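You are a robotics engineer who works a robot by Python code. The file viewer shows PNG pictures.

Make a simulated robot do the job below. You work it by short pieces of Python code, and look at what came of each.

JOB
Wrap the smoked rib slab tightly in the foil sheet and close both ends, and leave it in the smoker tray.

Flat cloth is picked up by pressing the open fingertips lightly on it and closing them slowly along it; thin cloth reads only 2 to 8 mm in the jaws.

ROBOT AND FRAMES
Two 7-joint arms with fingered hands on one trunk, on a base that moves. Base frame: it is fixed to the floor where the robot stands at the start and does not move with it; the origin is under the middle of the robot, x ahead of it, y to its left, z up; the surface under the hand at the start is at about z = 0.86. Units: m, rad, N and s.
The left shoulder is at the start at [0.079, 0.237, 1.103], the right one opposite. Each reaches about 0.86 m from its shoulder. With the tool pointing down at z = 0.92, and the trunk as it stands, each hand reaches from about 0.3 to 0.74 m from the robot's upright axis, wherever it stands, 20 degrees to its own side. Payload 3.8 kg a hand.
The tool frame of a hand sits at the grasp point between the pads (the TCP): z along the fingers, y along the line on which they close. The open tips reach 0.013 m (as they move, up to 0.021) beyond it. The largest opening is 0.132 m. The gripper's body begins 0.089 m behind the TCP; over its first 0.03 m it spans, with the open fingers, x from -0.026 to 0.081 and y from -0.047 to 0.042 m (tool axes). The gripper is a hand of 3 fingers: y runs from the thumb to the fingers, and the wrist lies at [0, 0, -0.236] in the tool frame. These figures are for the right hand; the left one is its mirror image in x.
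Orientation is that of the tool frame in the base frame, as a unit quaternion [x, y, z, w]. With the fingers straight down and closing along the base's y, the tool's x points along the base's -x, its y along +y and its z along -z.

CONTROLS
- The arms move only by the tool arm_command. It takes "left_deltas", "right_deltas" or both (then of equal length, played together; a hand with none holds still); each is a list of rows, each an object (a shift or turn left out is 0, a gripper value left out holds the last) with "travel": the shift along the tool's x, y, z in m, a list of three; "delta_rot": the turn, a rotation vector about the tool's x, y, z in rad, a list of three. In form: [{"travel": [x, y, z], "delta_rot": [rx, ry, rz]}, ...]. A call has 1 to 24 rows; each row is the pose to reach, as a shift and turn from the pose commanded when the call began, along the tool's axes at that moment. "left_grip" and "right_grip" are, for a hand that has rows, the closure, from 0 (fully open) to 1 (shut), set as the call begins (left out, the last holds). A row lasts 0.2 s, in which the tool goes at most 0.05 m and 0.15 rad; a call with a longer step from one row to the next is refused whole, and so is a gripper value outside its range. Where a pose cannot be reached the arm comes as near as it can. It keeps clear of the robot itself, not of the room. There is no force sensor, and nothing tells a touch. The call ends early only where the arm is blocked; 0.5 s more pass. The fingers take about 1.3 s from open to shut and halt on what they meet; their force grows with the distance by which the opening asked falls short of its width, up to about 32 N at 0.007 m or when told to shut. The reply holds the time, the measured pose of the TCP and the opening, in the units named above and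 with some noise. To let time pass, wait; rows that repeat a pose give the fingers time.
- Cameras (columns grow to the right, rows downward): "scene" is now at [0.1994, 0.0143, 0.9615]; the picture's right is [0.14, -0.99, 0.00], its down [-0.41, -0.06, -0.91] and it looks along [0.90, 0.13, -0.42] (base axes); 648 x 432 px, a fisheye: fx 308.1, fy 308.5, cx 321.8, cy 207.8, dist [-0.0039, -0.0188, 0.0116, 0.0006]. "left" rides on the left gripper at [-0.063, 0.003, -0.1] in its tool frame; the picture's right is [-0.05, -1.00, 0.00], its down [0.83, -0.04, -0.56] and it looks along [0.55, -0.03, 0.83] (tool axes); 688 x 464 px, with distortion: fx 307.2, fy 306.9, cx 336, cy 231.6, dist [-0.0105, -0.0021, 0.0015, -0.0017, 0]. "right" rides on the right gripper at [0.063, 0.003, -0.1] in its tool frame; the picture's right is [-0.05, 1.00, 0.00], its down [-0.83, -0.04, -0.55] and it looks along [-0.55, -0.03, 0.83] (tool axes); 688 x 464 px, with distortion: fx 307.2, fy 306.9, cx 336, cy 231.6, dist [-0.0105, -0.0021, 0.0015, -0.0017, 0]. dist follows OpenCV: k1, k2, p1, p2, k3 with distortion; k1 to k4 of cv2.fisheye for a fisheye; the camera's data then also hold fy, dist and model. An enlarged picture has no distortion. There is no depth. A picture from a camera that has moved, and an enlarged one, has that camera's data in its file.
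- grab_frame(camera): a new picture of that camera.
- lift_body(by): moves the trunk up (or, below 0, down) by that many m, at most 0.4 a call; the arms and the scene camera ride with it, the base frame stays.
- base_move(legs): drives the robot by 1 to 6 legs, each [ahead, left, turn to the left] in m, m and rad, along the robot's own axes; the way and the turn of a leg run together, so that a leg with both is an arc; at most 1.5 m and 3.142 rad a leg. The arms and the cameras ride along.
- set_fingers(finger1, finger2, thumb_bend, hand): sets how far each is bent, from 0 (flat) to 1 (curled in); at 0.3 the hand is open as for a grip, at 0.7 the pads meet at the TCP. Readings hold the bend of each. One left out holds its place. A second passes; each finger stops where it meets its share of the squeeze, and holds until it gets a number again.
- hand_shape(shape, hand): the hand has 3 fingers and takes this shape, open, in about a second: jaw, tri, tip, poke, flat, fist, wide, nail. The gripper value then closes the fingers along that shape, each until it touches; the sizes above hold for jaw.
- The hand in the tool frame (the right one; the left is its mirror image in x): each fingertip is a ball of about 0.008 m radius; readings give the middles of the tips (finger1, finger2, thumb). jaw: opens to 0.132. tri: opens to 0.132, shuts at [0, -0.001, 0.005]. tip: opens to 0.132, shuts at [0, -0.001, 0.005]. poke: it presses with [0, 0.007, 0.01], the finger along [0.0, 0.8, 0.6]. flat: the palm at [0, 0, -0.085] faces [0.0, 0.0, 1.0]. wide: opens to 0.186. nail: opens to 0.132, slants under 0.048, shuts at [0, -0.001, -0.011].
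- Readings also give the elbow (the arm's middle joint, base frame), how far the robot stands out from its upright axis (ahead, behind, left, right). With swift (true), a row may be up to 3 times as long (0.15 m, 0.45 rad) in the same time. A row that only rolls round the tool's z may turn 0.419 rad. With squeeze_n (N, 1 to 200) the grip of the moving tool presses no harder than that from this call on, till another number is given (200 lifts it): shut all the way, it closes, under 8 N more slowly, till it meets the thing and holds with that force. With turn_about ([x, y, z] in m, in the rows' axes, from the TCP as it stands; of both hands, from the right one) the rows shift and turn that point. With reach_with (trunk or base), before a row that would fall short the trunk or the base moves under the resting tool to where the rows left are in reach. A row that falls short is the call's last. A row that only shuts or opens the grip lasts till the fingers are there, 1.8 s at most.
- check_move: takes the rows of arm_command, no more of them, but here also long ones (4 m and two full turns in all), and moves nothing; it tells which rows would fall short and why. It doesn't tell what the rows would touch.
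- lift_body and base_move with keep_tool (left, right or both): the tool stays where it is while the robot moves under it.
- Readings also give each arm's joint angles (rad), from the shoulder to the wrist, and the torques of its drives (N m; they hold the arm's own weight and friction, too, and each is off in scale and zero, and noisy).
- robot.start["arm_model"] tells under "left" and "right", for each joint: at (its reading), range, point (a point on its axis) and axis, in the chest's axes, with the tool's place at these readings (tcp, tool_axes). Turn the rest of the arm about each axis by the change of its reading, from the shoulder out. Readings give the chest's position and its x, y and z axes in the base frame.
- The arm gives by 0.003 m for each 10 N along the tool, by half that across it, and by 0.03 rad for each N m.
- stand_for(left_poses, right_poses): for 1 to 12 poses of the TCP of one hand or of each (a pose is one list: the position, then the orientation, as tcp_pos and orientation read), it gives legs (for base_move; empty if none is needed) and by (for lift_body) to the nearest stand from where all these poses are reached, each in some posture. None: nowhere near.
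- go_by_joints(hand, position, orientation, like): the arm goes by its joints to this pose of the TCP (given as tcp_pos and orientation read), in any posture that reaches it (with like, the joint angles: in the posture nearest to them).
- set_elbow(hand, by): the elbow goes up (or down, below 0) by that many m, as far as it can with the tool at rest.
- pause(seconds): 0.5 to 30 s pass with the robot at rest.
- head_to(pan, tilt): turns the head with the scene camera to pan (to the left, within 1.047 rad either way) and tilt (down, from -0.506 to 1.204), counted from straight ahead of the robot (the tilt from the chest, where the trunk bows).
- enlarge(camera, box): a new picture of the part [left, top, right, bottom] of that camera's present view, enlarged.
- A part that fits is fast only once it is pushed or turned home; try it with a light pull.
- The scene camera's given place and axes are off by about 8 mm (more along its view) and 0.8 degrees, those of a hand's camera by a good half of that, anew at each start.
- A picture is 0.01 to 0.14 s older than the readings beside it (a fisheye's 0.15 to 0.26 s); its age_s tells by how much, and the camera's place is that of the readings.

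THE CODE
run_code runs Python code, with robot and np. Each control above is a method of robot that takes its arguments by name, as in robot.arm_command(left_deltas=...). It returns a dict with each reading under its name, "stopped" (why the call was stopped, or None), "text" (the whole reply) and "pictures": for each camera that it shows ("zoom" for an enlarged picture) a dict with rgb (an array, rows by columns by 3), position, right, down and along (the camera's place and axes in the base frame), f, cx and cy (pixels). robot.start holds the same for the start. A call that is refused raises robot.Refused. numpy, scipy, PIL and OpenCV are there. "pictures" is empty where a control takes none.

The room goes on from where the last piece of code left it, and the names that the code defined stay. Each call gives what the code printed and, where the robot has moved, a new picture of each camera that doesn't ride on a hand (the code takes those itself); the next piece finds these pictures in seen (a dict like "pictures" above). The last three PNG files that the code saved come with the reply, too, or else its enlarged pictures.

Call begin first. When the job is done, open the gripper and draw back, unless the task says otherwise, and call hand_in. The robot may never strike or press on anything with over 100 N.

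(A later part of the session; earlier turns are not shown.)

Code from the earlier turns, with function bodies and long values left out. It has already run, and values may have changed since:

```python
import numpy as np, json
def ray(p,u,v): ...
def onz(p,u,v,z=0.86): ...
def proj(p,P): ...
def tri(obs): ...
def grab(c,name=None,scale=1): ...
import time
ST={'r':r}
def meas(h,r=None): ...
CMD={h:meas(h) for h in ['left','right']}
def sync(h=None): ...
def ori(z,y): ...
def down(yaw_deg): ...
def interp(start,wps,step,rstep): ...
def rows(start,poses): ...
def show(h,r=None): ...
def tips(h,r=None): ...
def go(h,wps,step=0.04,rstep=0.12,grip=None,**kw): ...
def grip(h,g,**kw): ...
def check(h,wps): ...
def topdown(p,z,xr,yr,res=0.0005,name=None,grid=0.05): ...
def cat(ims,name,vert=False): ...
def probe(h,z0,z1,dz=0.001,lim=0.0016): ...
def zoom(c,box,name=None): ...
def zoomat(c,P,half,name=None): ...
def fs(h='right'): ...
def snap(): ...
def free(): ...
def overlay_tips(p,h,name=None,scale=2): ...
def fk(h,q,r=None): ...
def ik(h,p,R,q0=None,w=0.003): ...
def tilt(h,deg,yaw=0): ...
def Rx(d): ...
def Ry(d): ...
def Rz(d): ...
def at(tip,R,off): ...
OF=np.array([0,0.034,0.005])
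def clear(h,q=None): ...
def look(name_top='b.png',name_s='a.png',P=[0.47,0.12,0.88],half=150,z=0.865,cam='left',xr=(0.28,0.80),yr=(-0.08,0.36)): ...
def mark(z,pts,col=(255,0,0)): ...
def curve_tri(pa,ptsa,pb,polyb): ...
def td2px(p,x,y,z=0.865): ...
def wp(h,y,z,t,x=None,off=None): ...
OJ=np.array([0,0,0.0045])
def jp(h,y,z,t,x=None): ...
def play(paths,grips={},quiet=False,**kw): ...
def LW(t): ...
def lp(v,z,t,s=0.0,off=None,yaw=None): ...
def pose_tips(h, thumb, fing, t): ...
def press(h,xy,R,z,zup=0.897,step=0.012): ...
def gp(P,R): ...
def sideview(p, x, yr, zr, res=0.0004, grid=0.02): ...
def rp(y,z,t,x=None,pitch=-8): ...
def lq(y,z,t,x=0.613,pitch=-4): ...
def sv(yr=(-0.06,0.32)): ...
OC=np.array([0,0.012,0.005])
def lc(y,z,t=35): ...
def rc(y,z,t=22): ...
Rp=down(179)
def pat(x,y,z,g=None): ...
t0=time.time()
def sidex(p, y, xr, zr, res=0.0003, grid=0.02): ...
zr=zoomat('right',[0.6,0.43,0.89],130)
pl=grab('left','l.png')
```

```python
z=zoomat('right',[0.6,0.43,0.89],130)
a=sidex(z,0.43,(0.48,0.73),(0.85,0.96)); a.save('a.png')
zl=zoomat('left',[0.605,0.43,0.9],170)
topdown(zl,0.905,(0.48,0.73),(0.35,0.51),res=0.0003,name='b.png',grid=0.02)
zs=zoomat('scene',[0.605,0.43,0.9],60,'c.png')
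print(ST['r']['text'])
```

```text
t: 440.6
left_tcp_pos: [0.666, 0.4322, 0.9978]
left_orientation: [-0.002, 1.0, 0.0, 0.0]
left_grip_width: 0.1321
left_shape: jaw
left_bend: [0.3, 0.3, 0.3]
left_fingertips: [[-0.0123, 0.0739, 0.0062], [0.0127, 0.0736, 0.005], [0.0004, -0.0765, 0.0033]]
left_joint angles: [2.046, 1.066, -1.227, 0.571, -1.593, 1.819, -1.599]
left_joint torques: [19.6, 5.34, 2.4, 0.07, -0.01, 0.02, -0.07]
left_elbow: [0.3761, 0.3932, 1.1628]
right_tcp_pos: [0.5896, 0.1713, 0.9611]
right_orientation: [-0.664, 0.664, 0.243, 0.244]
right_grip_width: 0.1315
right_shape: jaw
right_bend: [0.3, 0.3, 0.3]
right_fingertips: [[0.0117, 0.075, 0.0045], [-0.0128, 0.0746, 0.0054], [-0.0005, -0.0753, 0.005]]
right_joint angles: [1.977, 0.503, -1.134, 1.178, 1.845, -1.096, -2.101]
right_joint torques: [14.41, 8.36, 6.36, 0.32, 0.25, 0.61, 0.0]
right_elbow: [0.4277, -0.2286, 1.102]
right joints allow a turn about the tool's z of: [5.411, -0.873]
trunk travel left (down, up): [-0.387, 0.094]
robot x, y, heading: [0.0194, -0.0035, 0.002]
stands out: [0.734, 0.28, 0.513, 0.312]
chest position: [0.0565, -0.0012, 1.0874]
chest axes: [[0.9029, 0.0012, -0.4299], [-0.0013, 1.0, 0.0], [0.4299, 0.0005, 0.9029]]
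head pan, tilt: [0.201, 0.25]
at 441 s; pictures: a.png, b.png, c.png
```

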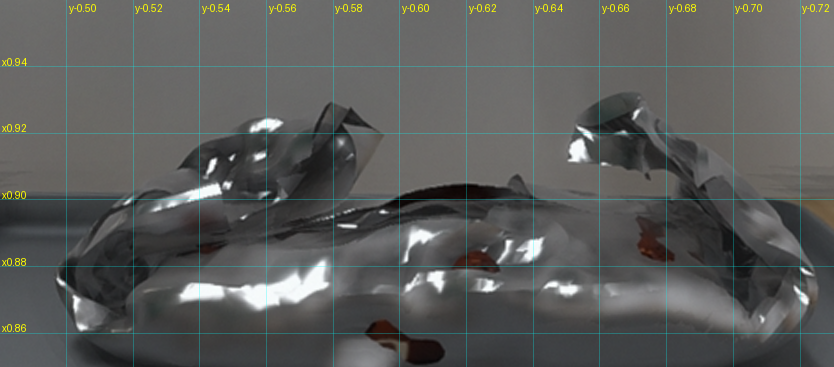

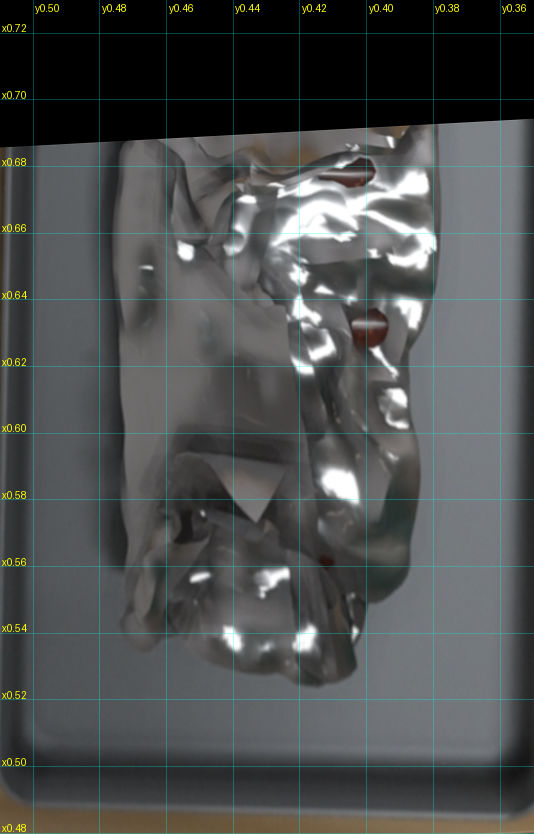

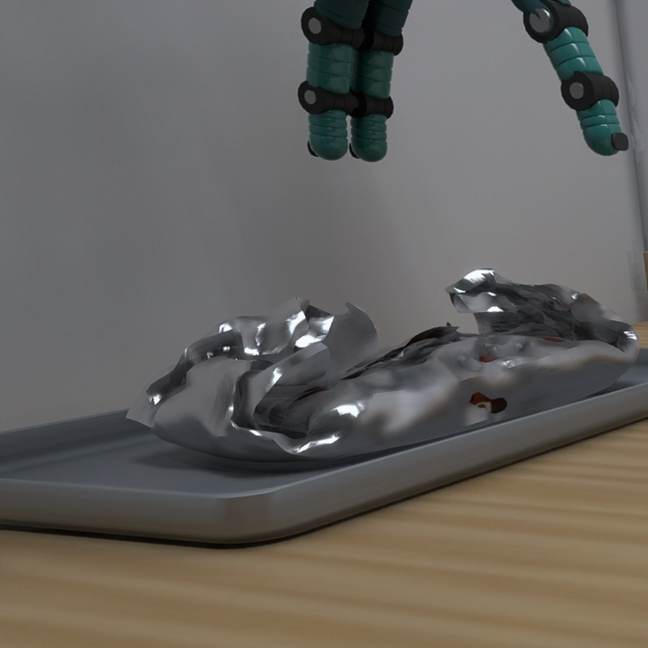

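```python
Rf=Ry(-22)*down(179)
print(Rf.apply([0,0,1]),Rf.apply([0,1,0]))
go('left',[([0.665,0.432,1.0],down(135)),at([0.68,0.432,0.975],Rf,OC)],grip=0.95,quiet=True)
grip('left',0.95,quiet=True)
fs('left');print(tips('left').round(4),clear('left'))
z=zoomat('right',[0.6,0.43,0.91],150)
sidex(z,0.43,(0.48,0.73),(0.85,0.99)).save('a.png')
zoomat('left',[0.66,0.43,0.92],170,'b.png')
zs=zoomat('scene',[0.62,0.43,0.92],60,'c.png')
```

```text
[ 0.3746  0.     -0.9272] [-0.927   0.0175 -0.3745]
jaw 0.0068 [0.68, 0.68, 0.68] [[-0.0122, 0.0106, 0.0054], [0.011, 0.0107, 0.0058], [0.0003, -0.012, 0.0035]] None
[[0.6825 0.4451 0.9747]
 [0.6823 0.4219 0.974 ]
 [0.7026 0.4323 0.9847]] 0.123
at 444 s; pictures: scene, a.png, b.png, c.png
```

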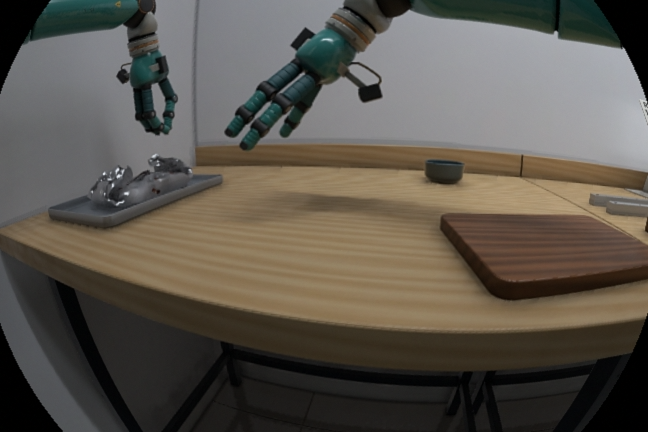

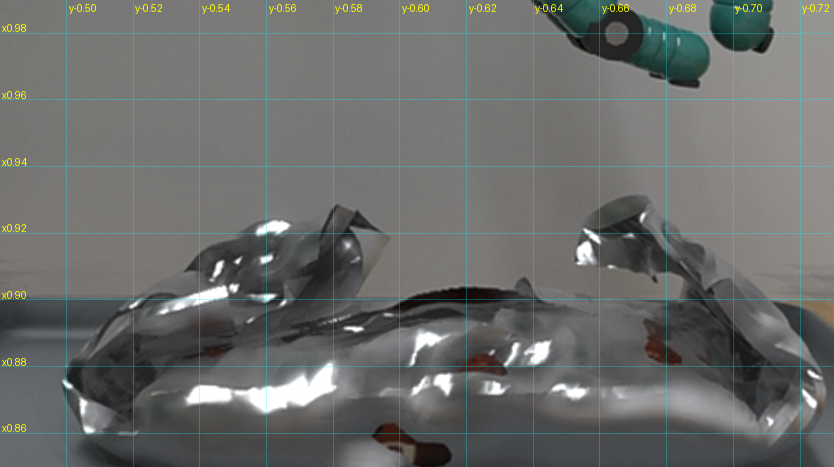

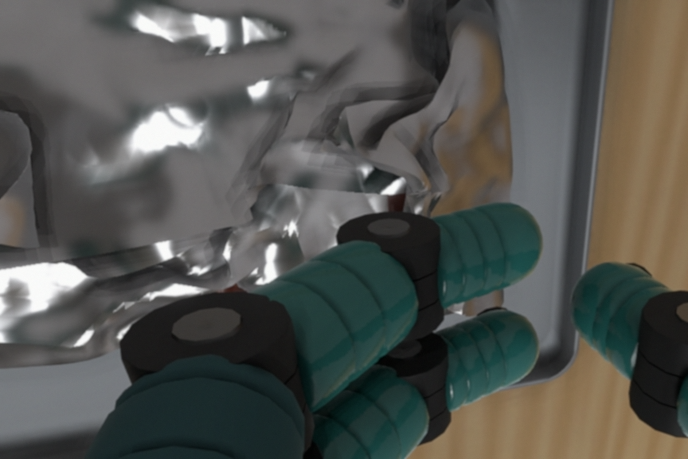

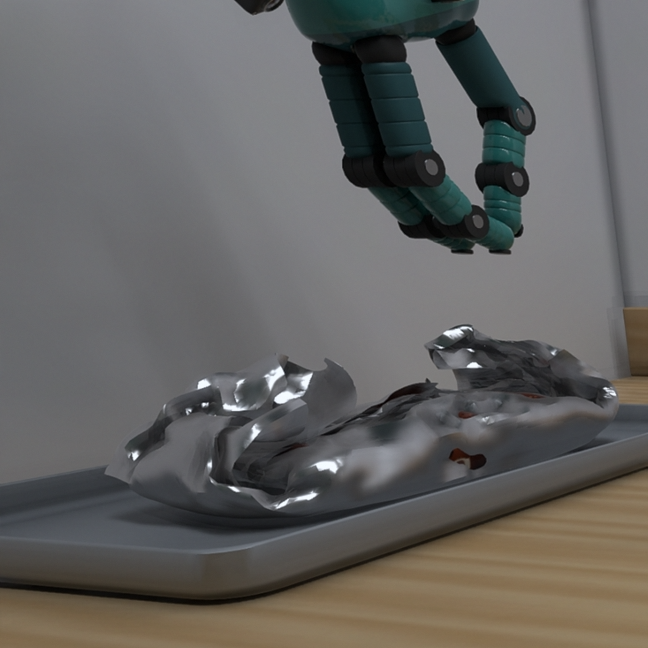

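```python
Rf=Ry(-36)*down(179)
def view(n='a.png'):
    z=zoomat('right',[0.6,0.43,0.91],150)
    im=sidex(z,0.43,(0.48,0.73),(0.85,0.97)); 
    if n: im.save(n)
    return im
y=0.438
go('left',[at([0.69,y,0.945],Rf,OC)],step=0.02,quiet=True)
v0=view(None)
go('left',[at([0.683,y,0.928],Rf,OC),at([0.672,y,0.912],Rf,OC)],step=0.006,quiet=True)
print(tips('left').round(4),clear('left'),ST['r']['left_joint torques'])
v1=view(None)
cat([v0,v1],'a.png',True)
zoomat('left',[0.66,0.43,0.90],170,'b.png')
zs=zoomat('scene',[0.62,0.43,0.91],60,'c.png')
```

```text
[[0.6735 0.4522 0.9116]
 [0.6733 0.429  0.911 ]
 [0.6905 0.4393 0.9263]] 0.08 [13.0, 10.5, 4.34, -1.05, -0.25, -0.72, 0.06]
at 447 s; pictures: scene, a.png, b.png, c.png
```

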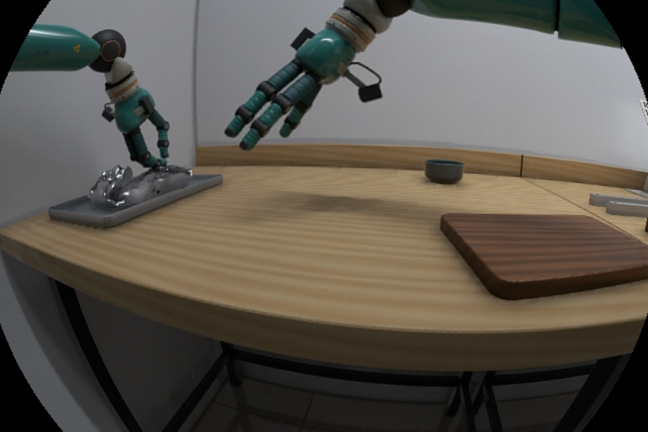

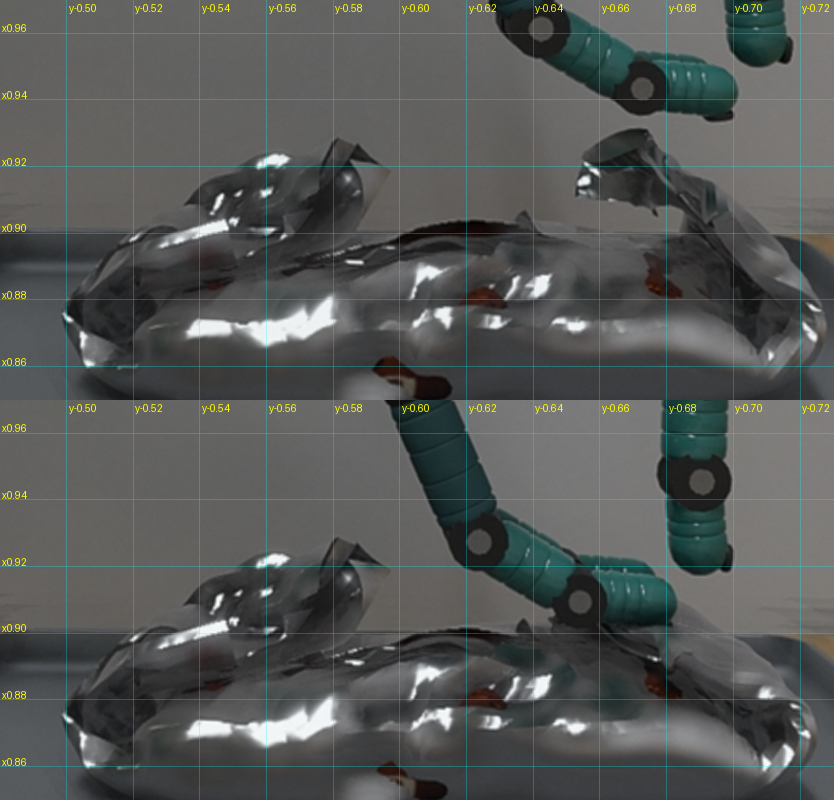

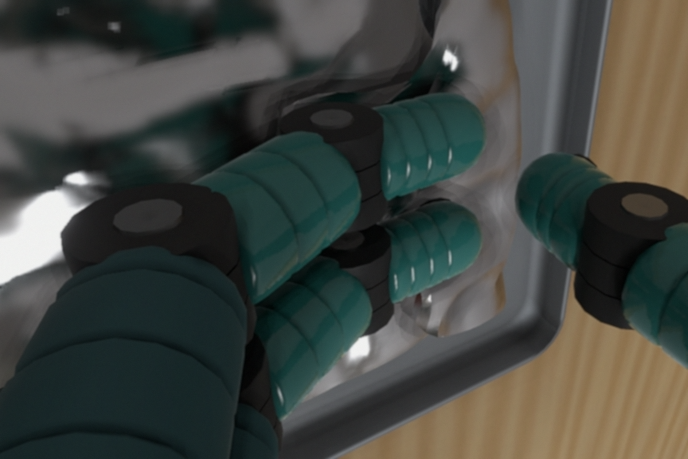

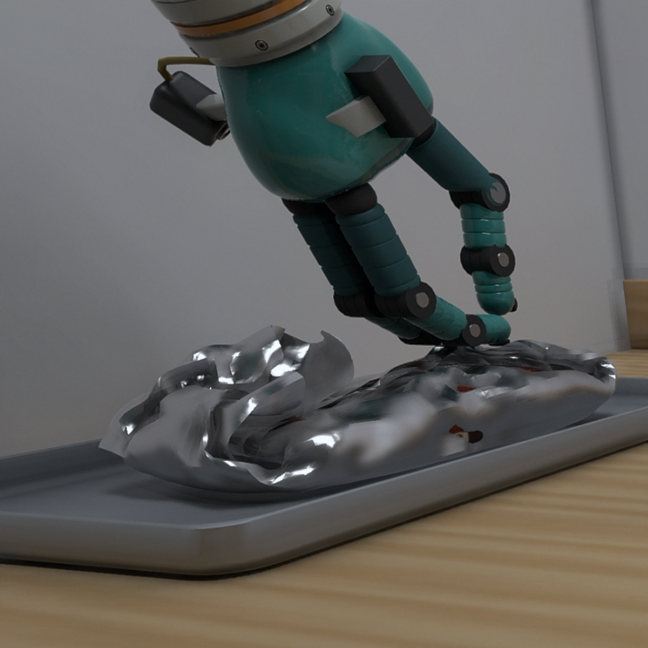

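```python
print(ST['r']['stands out'],ST['r']['left_elbow'])
for xx,zz in [(0.669,0.906),(0.667,0.902)]:
    go('left',[at([xx,y,zz],Rf,OC)],step=0.003,quiet=True)
    print(tips('left').round(4).tolist(),clear('left'),ST['r']['left_joint torques'],(meas('left')[0]-CMD['left'][0]).round(4))
v0=view(None)
go('left',[at([0.667,y,0.95],Rf,OC)],step=0.012,quiet=True)
print(ST['r']['stands out'],ST['r']['left_elbow'])
v1=view(None)
cat([v0,v1],'a.png',True)
zoomat('left',[0.66,0.43,0.90],170,'b.png')
zs=zoomat('scene',[0.62,0.43,0.91],60,'c.png')
```

```text
[0.687, 0.28, 0.587, 0.312] [0.2519, 0.5174, 1.1305]
[[0.6711, 0.4508, 0.9061], [0.671, 0.4276, 0.9055], [0.6882, 0.4379, 0.9208]] 0.079 [12.4, 10.68, 4.72, -1.16, -0.19, -0.5, 0.03] [ 0.0006  0.0006 -0.0005]
[[0.6698, 0.4524, 0.9028], [0.6699, 0.4279, 0.9031], [0.6868, 0.4394, 0.9174]] 0.078 [10.9, 10.8, 3.51, -0.65, -0.03, -0.03, 0.04] [0.0012 0.0021 0.0001]
[0.682, 0.28, 0.588, 0.312] [0.2504, 0.5211, 1.1396]
at 451 s; pictures: scene, a.png, b.png, c.png
```

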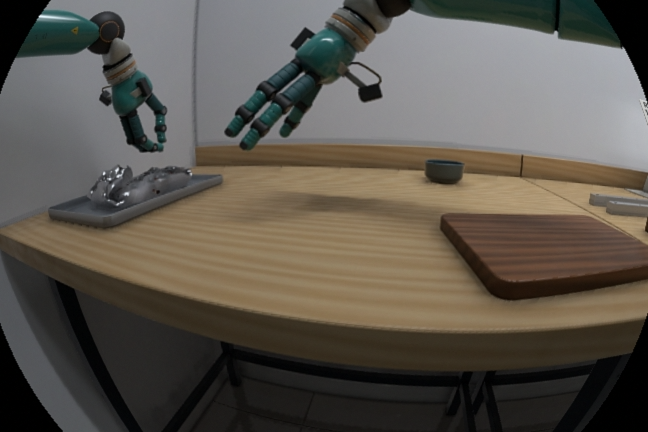

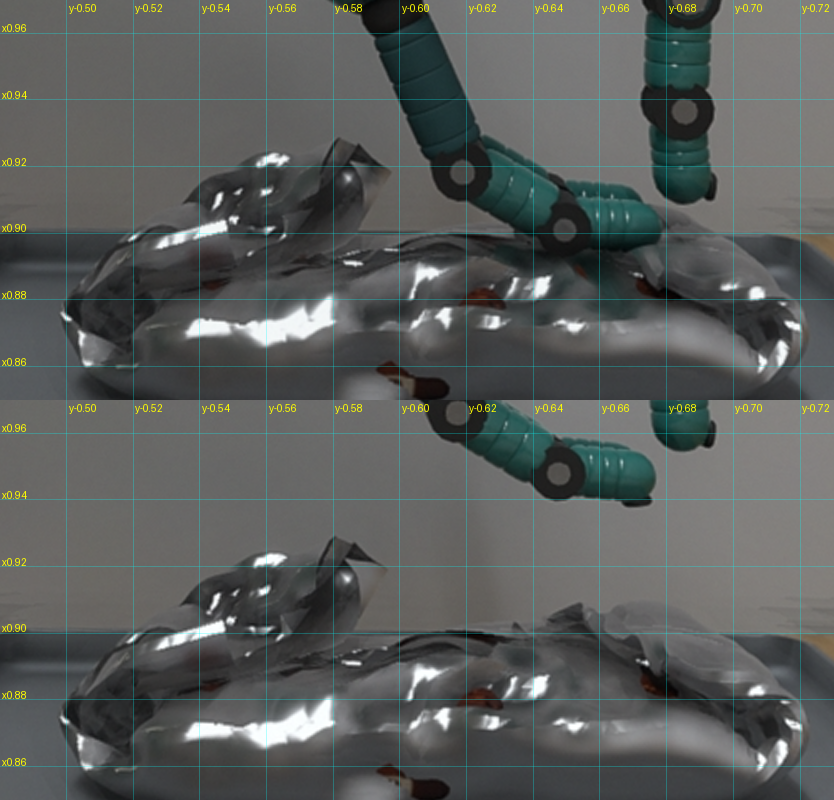

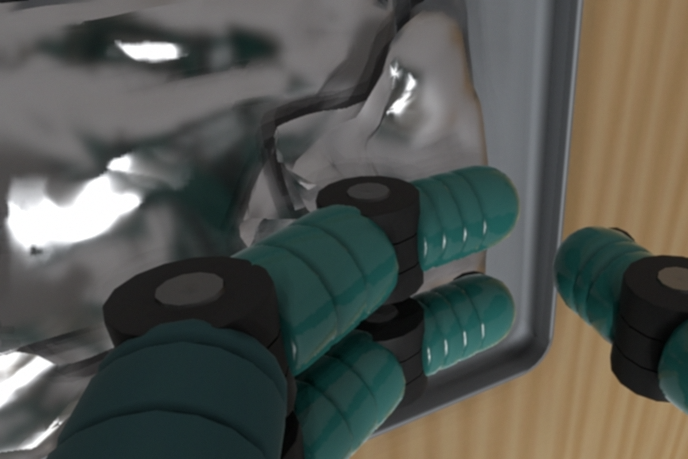

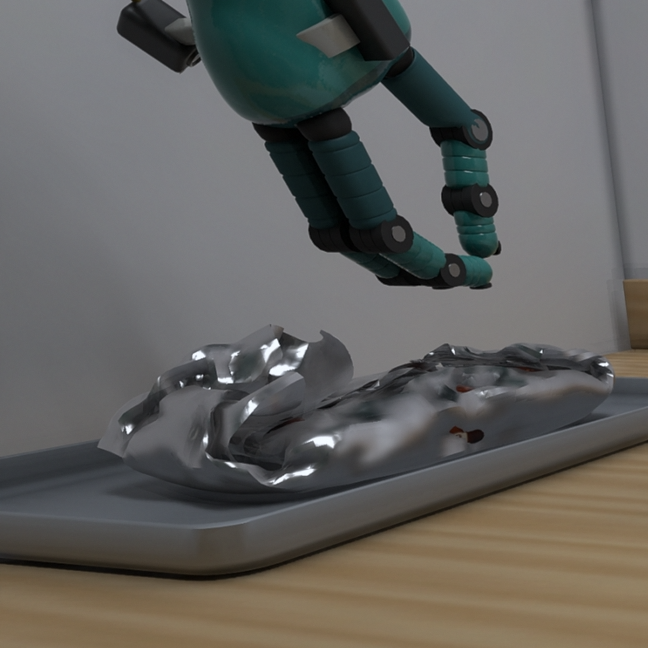

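```python
r=robot.set_elbow(hand='left',by=0.06); ST['r']=r
print(r['stands out'],r['left_elbow'],r['stopped'],r['left_joint angles'],r['left_tcp_pos'],CMD['left'][0])
```

```text
[0.682, 0.28, 0.577, 0.312] [0.2469, 0.504, 1.1954] None [2.29, 1.609, -1.96, 1.566, -1.503, 0.789, 0.438] [0.6746, 0.438, 0.9602] [0.6738 0.4378 0.9611]
at 452 s; pictures: scene
```

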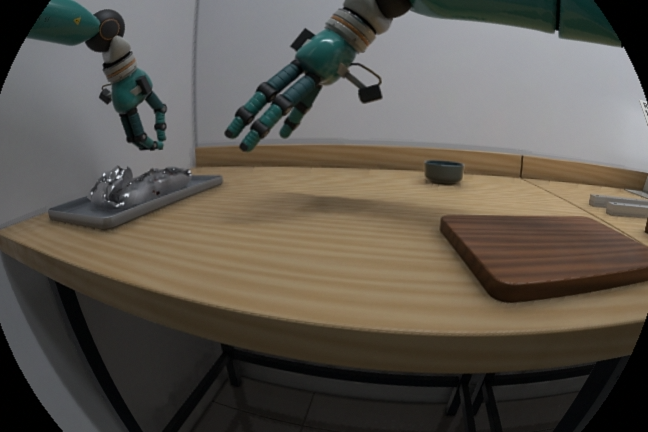

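```python
for yaw in [0,20,40,60,90]:
    R=Rz(yaw)*Ry(-34)*down(180)
    for tip in ([0.69,0.438,0.903],[0.58,0.445,0.903],[0.55,0.445,0.903]):
        p,_=at(tip,R,OC);q,e1,e2,pts=ik('left',p,R)
        print(yaw,tip,q.round(2),round(e1,4),round(e2,3),pts[3].round(3),pts[5].round(3))
```

```text
0 [0.69, 0.438, 0.903] [ 2.18  1.5  -1.97  1.44 -1.44  0.71  0.41] 0.0 0.0 [0.281 0.49  1.186] [0.565 0.438 1.11 ]
0 [0.58, 0.445, 0.903] [ 2.27  1.84 -2.    1.89 -1.69  0.78  0.6 ] 0.0 0.0 [0.18  0.537 1.183] [0.455 0.445 1.11 ]
0 [0.55, 0.445, 0.903] [ 2.27  1.94 -1.98  2.   -1.74  0.81  0.62] 0.0 0.0 [0.151 0.544 1.177] [0.425 0.445 1.11 ]
20 [0.69, 0.438, 0.903] [ 2.23  1.43 -2.01  1.48 -1.71  0.85  0.99] 0.0 0.0 [0.297 0.474 1.195] [0.573 0.395 1.11 ]
20 [0.58, 0.445, 0.903] [ 2.27  1.77 -1.98  1.95 -1.92  0.97  1.15] 0.0 0.0 [0.203 0.528 1.188] [0.463 0.402 1.11 ]
20 [0.55, 0.445, 0.903] [ 2.27  1.86 -1.97  2.06 -1.96  1.    1.17] 0.0001 0.0 [0.176 0.537 1.183] [0.433 0.402 1.11 ]
40 [0.69, 0.438, 0.903] [ 2.25  1.31 -2.04  1.43 -1.77  1.03  1.39] 0.0 0.0 [0.323 0.449 1.199] [0.594 0.358 1.11 ]
40 [0.58, 0.445, 0.903] [ 2.28  1.64 -1.99  1.92 -1.97  1.18  1.56] 0.0001 0.0 [0.238 0.511 1.196] [0.484 0.365 1.11 ]
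40 [0.55, 0.445, 0.903] [ 2.29  1.73 -1.98  2.04 -2.    1.22  1.59] 0.0001 0.0 [0.214 0.523 1.192] [0.454 0.365 1.11 ]
60 [0.69, 0.438, 0.903] [ 2.27  1.16 -2.09  1.27 -1.68  1.2   1.66] 0.0 0.0 [0.354 0.412 1.199] [0.627 0.33  1.11 ]
60 [0.58, 0.445, 0.903] [ 2.32  1.5  -2.04  1.82 -1.88  1.35  1.88] 0.0001 0.0 [0.276 0.485 1.206] [0.518 0.337 1.11 ]
60 [0.55, 0.445, 0.903] [ 2.32  1.58 -2.02  1.94 -1.92  1.39  1.92] 0.0001 0.0 [0.255 0.5   1.203] [0.488 0.337 1.11 ]
90 [0.69, 0.438, 0.903] [ 2.19  0.9  -2.13  0.82 -1.46  1.45  1.87] 0.0 0.0 [0.399 0.345 1.169] [0.69  0.313 1.11 ]
90 [0.58, 0.445, 0.903] [ 2.37  1.27 -2.18  1.54 -1.61  1.48  2.22] 0.0001 0.0 [0.327 0.434 1.22 ] [0.58 0.32 1.11]
90 [0.55, 0.445, 0.903] [ 2.39  1.35 -2.16  1.69 -1.65  1.52  2.29] 0.0001 0.0 [0.307 0.453 1.221] [0.55 0.32 1.11]
at 452 s; pictures: none, as the robot has not moved
```

```python
Rf=Ry(-33)*down(179)
y=0.436
go('left',[at([0.70,y,0.93],Rf,OC)],step=0.015,quiet=True)
print(ST['r']['stands out'],clear('left'))
go('left',[at([0.695,y,0.912],Rf,OC),at([0.688,y,0.901],Rf,OC)],step=0.005,quiet=True)
print(tips('left').round(4).tolist(),clear('left'),ST['r']['left_joint torques'],(meas('left')[0]-CMD['left'][0]).round(4))
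v0=view(None)
go('left',[at([0.688,y,0.95],Rf,OC)],step=0.012,quiet=True)
print(ST['r']['stands out'],ST['r']['left_elbow'])
v1=view(None)
cat([v0,v1],'a.png',True)
zoomat('left',[0.66,0.43,0.90],170,'b.png')
zs=zoomat('scene',[0.62,0.43,0.91],60,'c.png')
```

```text
[0.719, 0.28, 0.557, 0.312] 0.117
[[0.6909, 0.4489, 0.9004], [0.6908, 0.4247, 0.9011], [0.7086, 0.4365, 0.914]] 0.113 [13.59, 1.3, 3.42, -2.79, 0.14, -0.03, 0.02] [ 0.0013  0.0012 -0.0013]
[0.706, 0.28, 0.562, 0.312] [0.2759, 0.4881, 1.1956]
at 457 s; pictures: scene, a.png, b.png, c.png
```

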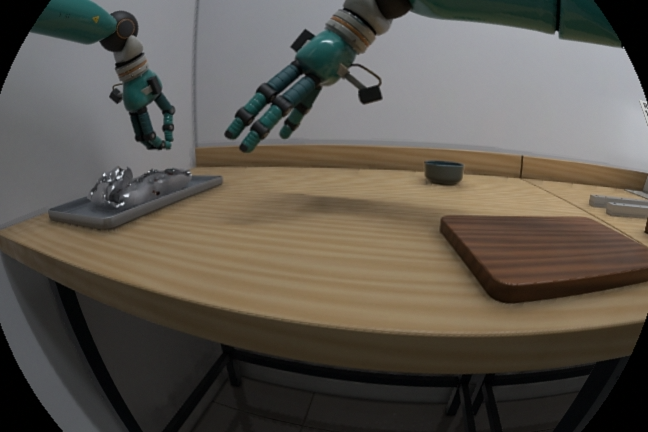

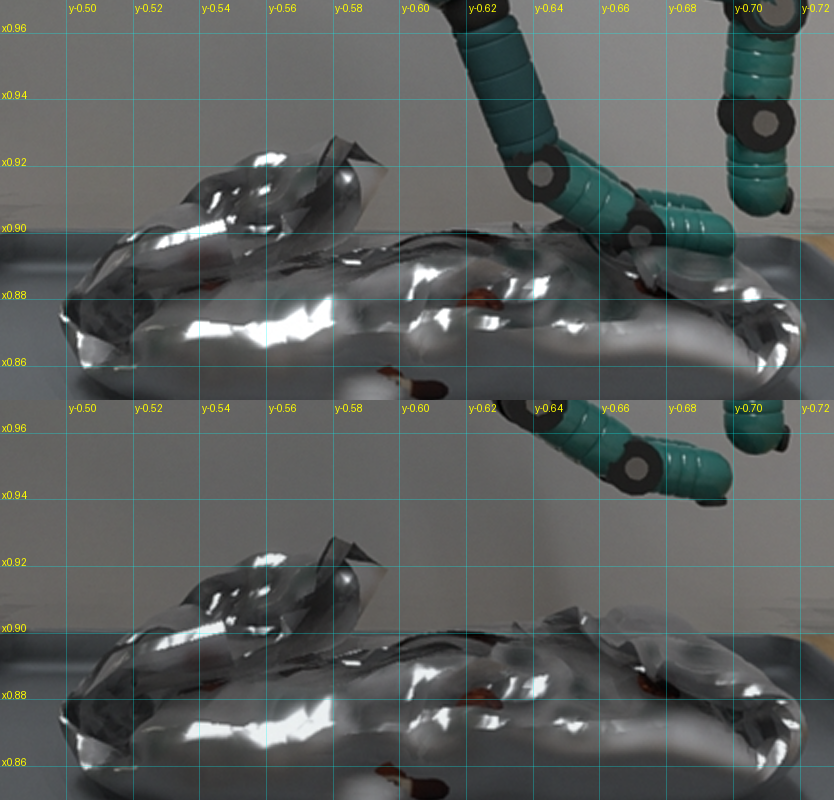

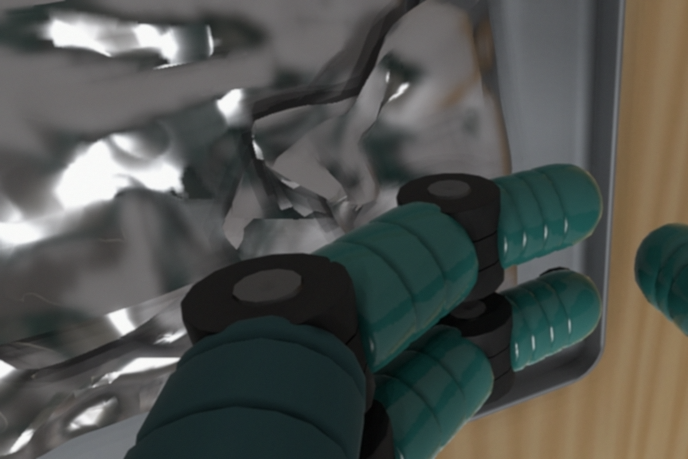

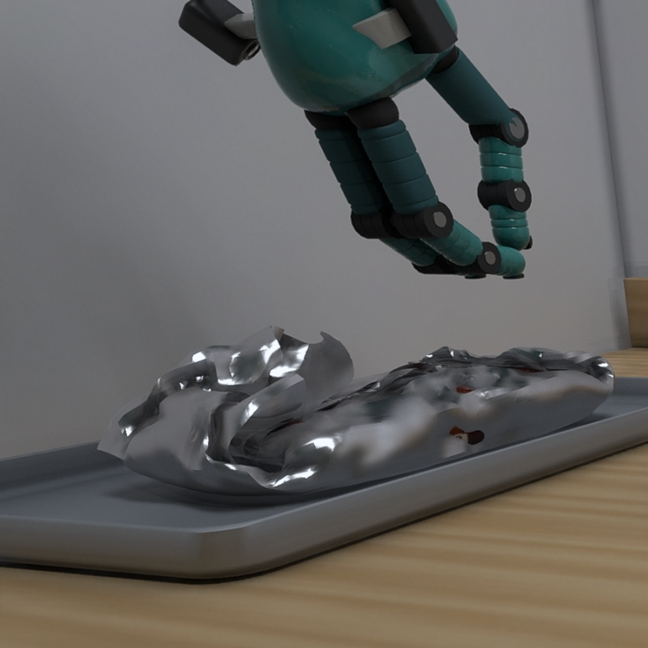

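```python
Rn=Rz(80)*Ry(-34)*down(180)
go('left',[at([0.66,0.45,0.965],Rz(50)*Ry(-34)*down(180),OC),at([0.61,0.453,0.965],Rn,OC),at([0.564,0.453,0.945],Rn,OC)],step=0.02,quiet=True)
print(ST['r']['stands out'],ST['r']['left_elbow'],tips('left').round(4).tolist(),ST['r']['left_joint angles'])
view('a.png')
zoomat('left',[0.57,0.44,0.91],190,'b.png')
zs=zoomat('scene',[0.60,0.43,0.91],60,'c.png')
```

```text
[0.656, 0.28, 0.542, 0.312] [0.2891, 0.4642, 1.2344] [[0.5522, 0.4552, 0.9423], [0.576, 0.4529, 0.9434], [0.5671, 0.4723, 0.9577]] [2.487, 1.414, -2.162, 1.696, -1.691, 1.511, 2.084]
at 460 s; pictures: scene, a.png, b.png, c.png
```

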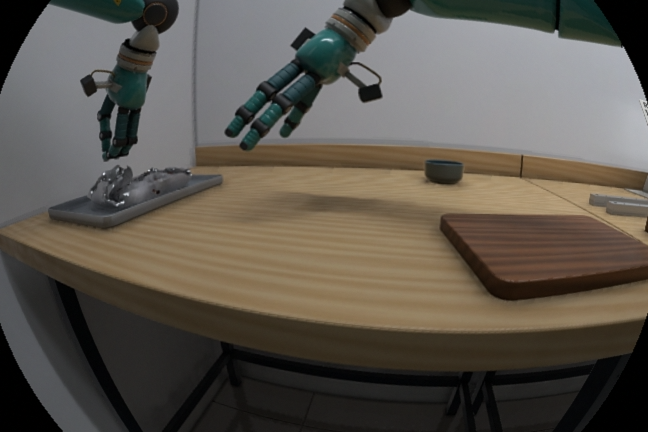

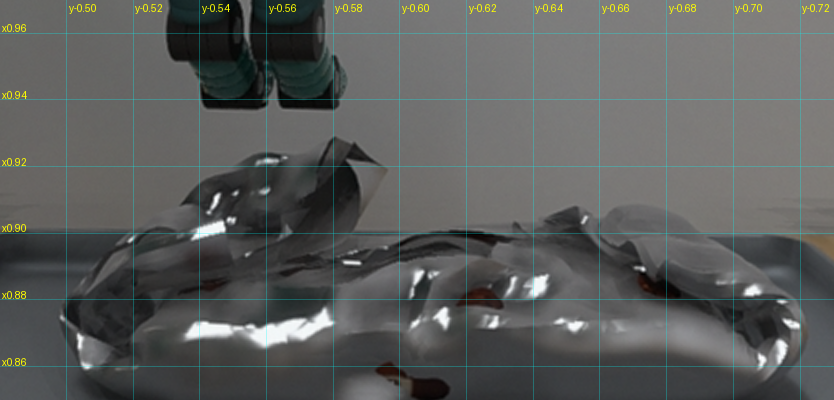

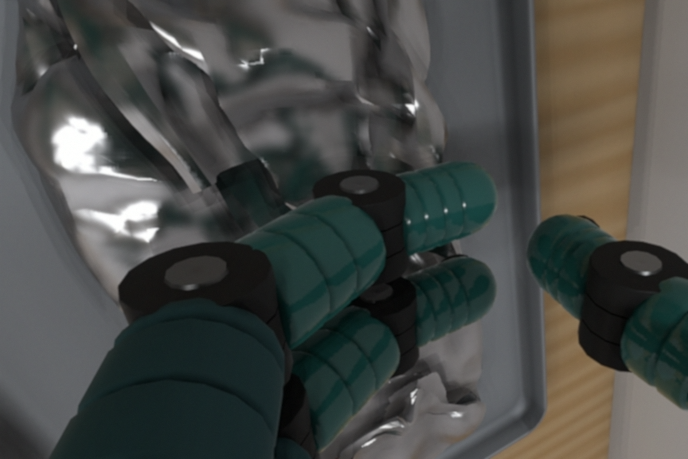

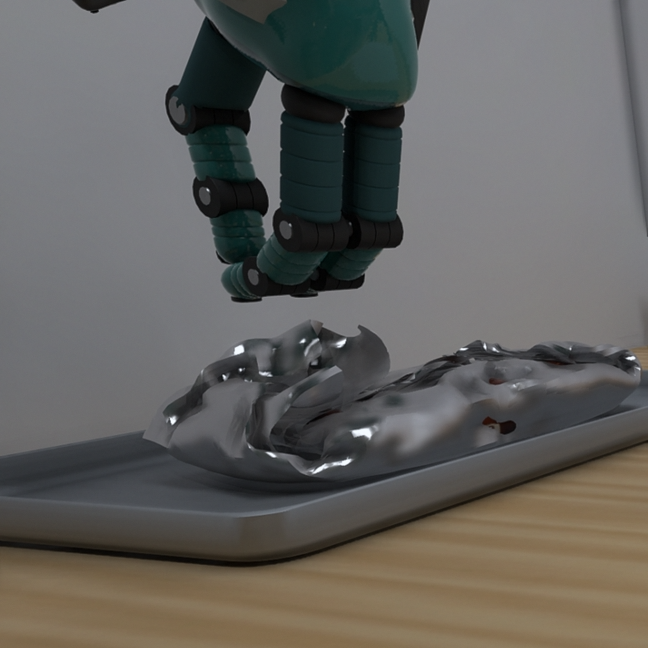

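```python
y=0.453
go('left',[at([0.565,y,0.93],Rn,OC),at([0.573,y,0.916],Rn,OC),at([0.581,y,0.907],Rn,OC)],step=0.005,quiet=True)
print(tips('left').round(4).tolist(),clear('left'),ST['r']['left_joint torques'],(meas('left')[0]-CMD['left'][0]).round(4))
view('a.png')
zoomat('left',[0.57,0.44,0.90],190,'b.png')
zs=zoomat('scene',[0.60,0.43,0.91],60,'c.png')
```

```text
[[0.5691, 0.4547, 0.9047], [0.593, 0.4524, 0.9057], [0.5841, 0.4718, 0.92]] 0.146 [14.96, -0.39, 3.08, -4.02, -0.58, 0.18, -0.02] [-0.0004  0.0001 -0.0017]
at 463 s; pictures: scene, a.png, b.png, c.png
```

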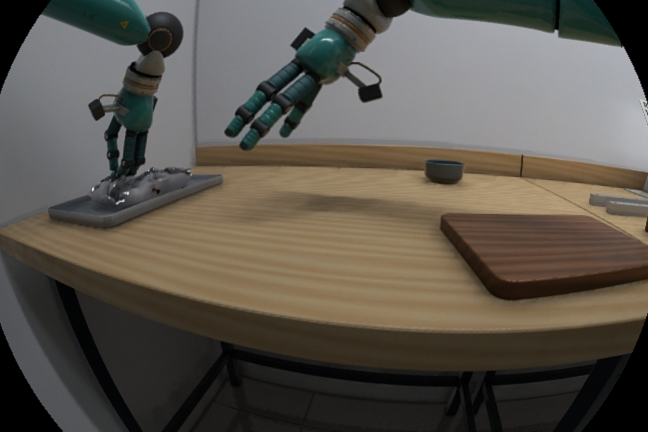

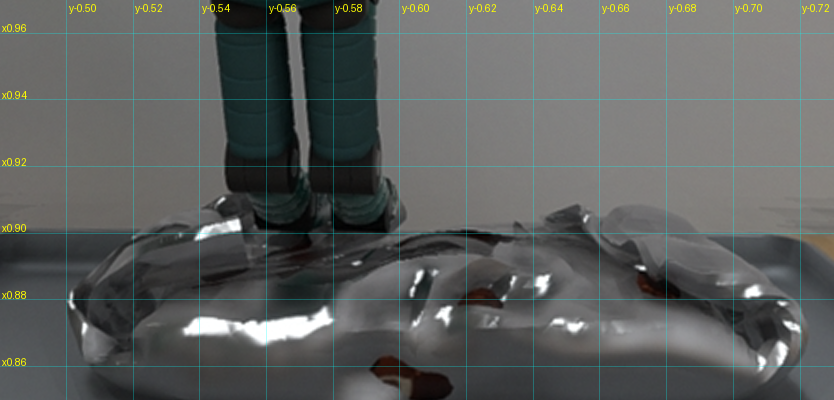

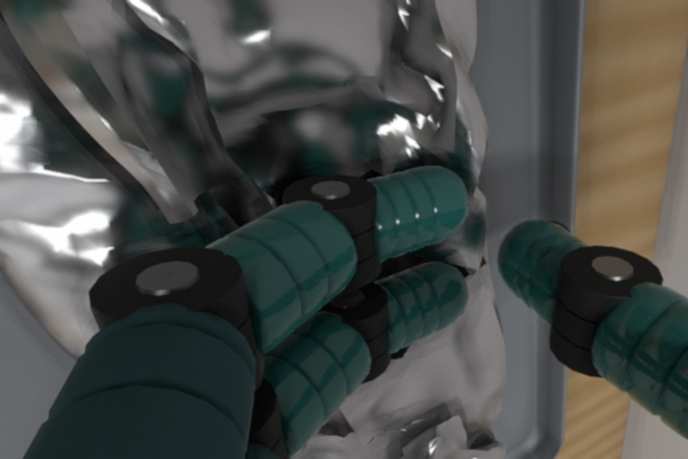

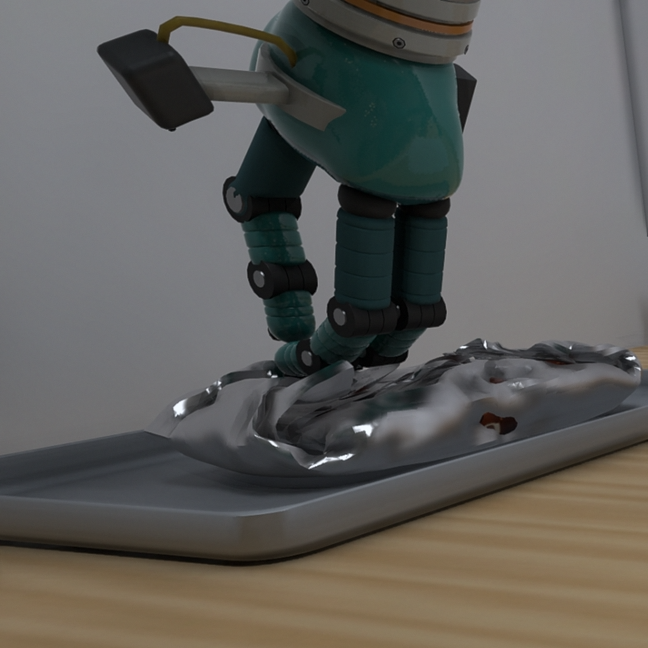

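```python
def st(): print(tips('left').round(4).tolist(),clear('left'),ST['r']['left_joint torques'],(meas('left')[0]-CMD['left'][0]).round(4))
y=0.453
go('left',[at([0.584,y,0.901],Rn,OC)],step=0.003,quiet=True);st()
v0=view(None)
go('left',[at([0.584,y,0.935],Rn,OC),at([0.545,0.449,0.935],Rn,OC)],step=0.012,quiet=True)
v1=view(None)
go('left',[at([0.546,0.449,0.916],Rn,OC),at([0.553,0.449,0.901],Rn,OC)],step=0.005,quiet=True);st()
v2=view(None)
go('left',[at([0.553,0.449,0.95],Rn,OC)],step=0.012,quiet=True)
v3=view(None)
cat([v0,v1,v2,v3],'a.png',True)
zoomat('left',[0.57,0.44,0.90],190,'b.png')
zs=zoomat('scene',[0.60,0.43,0.91],60,'c.png')
```

```text
[[0.5729, 0.4569, 0.901], [0.597, 0.4532, 0.9012], [0.5881, 0.4726, 0.9155]] 0.148 [14.75, -0.42, 3.69, -3.75, -0.53, 0.07, 0.09] [ 0.0006  0.0009 -0.0002]
[[0.5416, 0.4531, 0.9005], [0.5657, 0.4494, 0.9], [0.5568, 0.4687, 0.9143]] 0.133 [13.68, -1.25, 3.56, -2.65, -0.41, 0.16, 0.01] [ 0.0003  0.001  -0.0014]
at 469 s; pictures: scene, a.png, b.png, c.png
```

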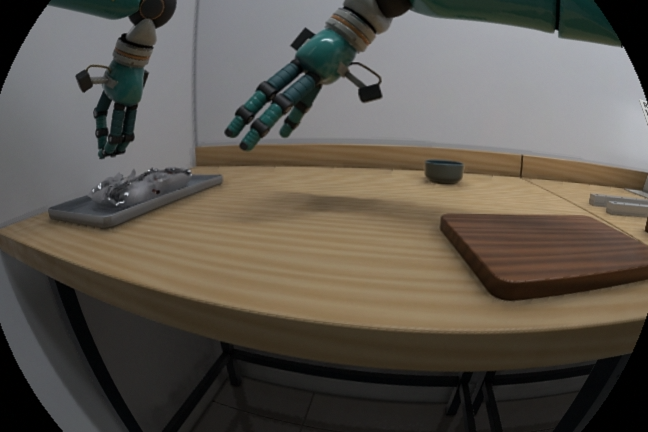

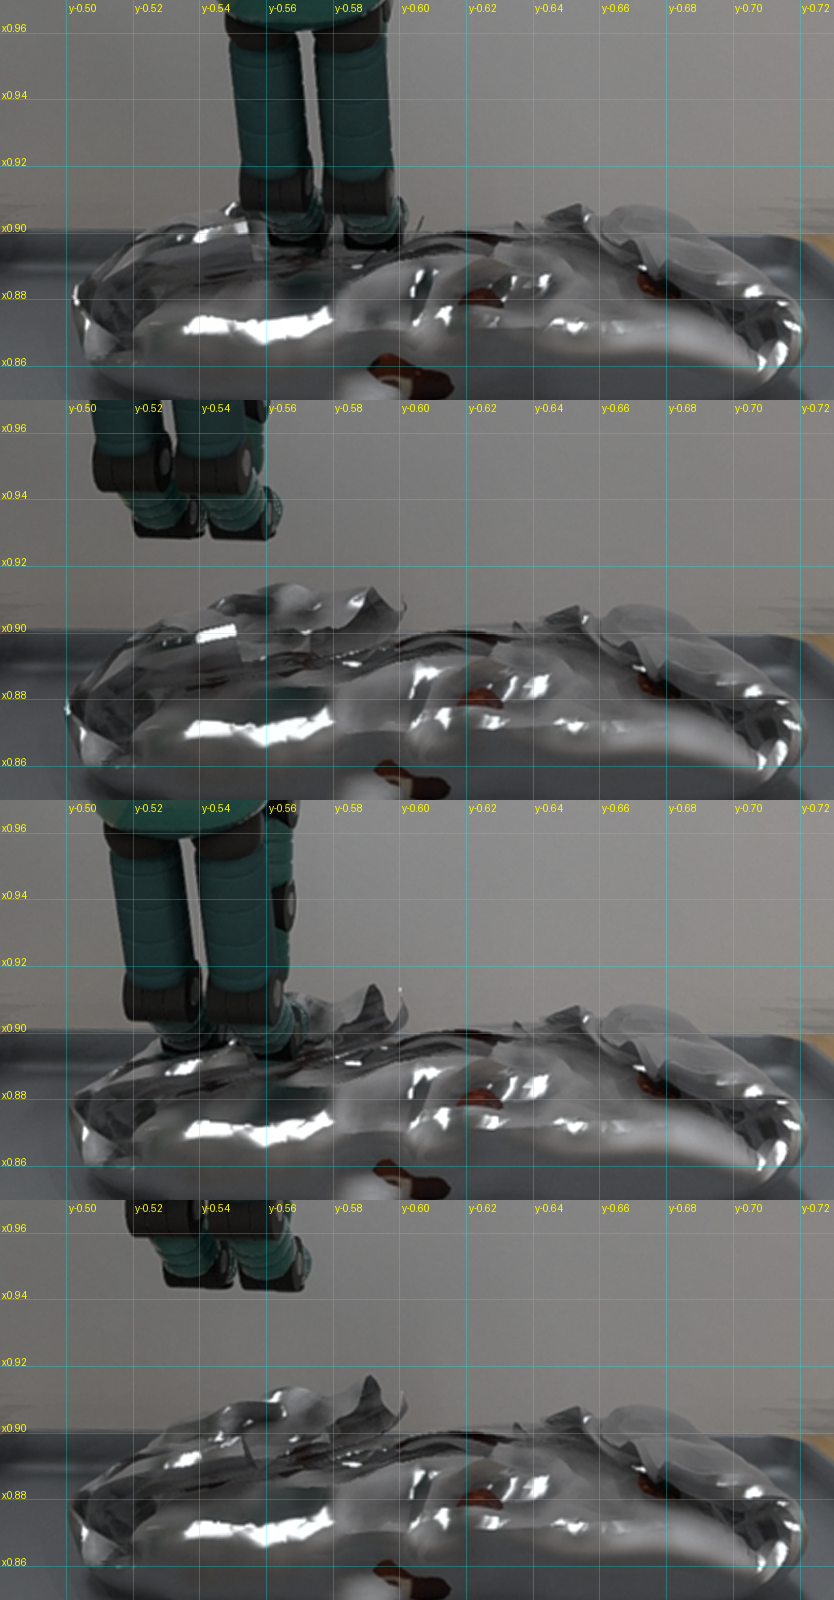

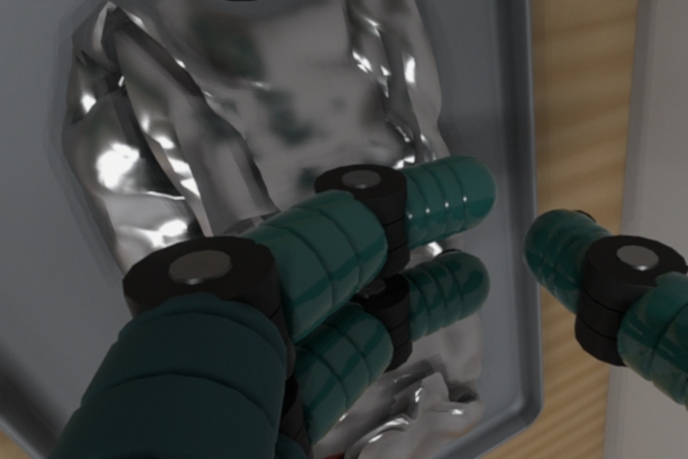

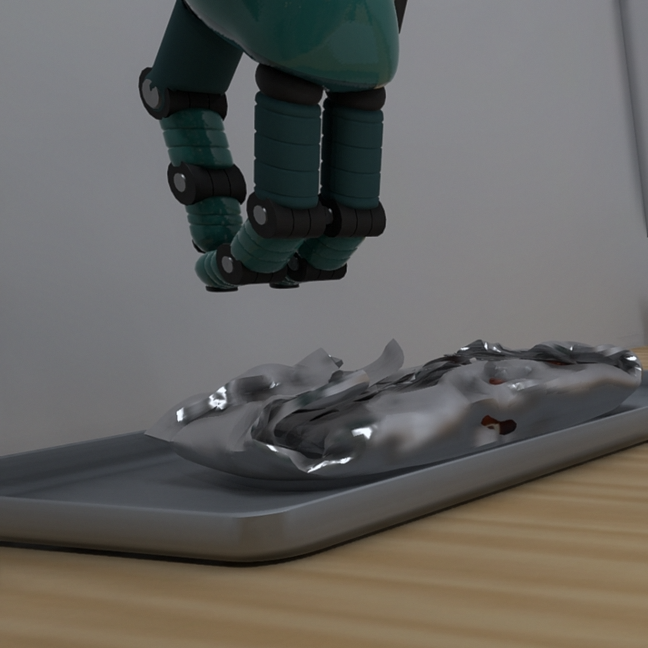

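```python
y=0.452
go('left',[at([0.584,y,0.935],Rn,OC)],step=0.012,quiet=True)
go('left',[at([0.587,y,0.92],Rn,OC),at([0.596,y,0.907],Rn,OC),at([0.601,y,0.9],Rn,OC)],step=0.005,quiet=True);st()
v0=view(None)
go('left',[at([0.601,y,0.93],Rn,OC),at([0.627,0.444,0.93],Rn,OC)],step=0.012,quiet=True)
go('left',[at([0.627,0.442,0.912],Rn,OC),at([0.627,0.436,0.9],Rn,OC)],step=0.005,quiet=True);st()
v1=view(None)
go('left',[at([0.627,0.436,0.97],Rn,OC)],step=0.015,quiet=True)
v2=view(None)
cat([v0,v1,v2],'a.png',True)
zoomat('left',[0.6,0.44,0.90],220,'b.png')
zs=zoomat('scene',[0.60,0.43,0.91],60,'c.png')
```

```text
[[0.5915, 0.4554, 0.8996], [0.6147, 0.4518, 0.9], [0.6062, 0.4712, 0.9133]] 0.155 [14.37, 0.18, 3.01, -4.26, -0.28, -0.2, -0.09] [ 0.0017  0.0005 -0.0014]
[[0.616, 0.4405, 0.9005], [0.6394, 0.4379, 0.9008], [0.6309, 0.4556, 0.913]] 0.177 [14.67, 1.38, 2.95, -2.45, 0.02, -0.21, 0.02] [ 0.0004  0.0009 -0.0017]
at 478 s; pictures: scene, a.png, b.png, c.png
```

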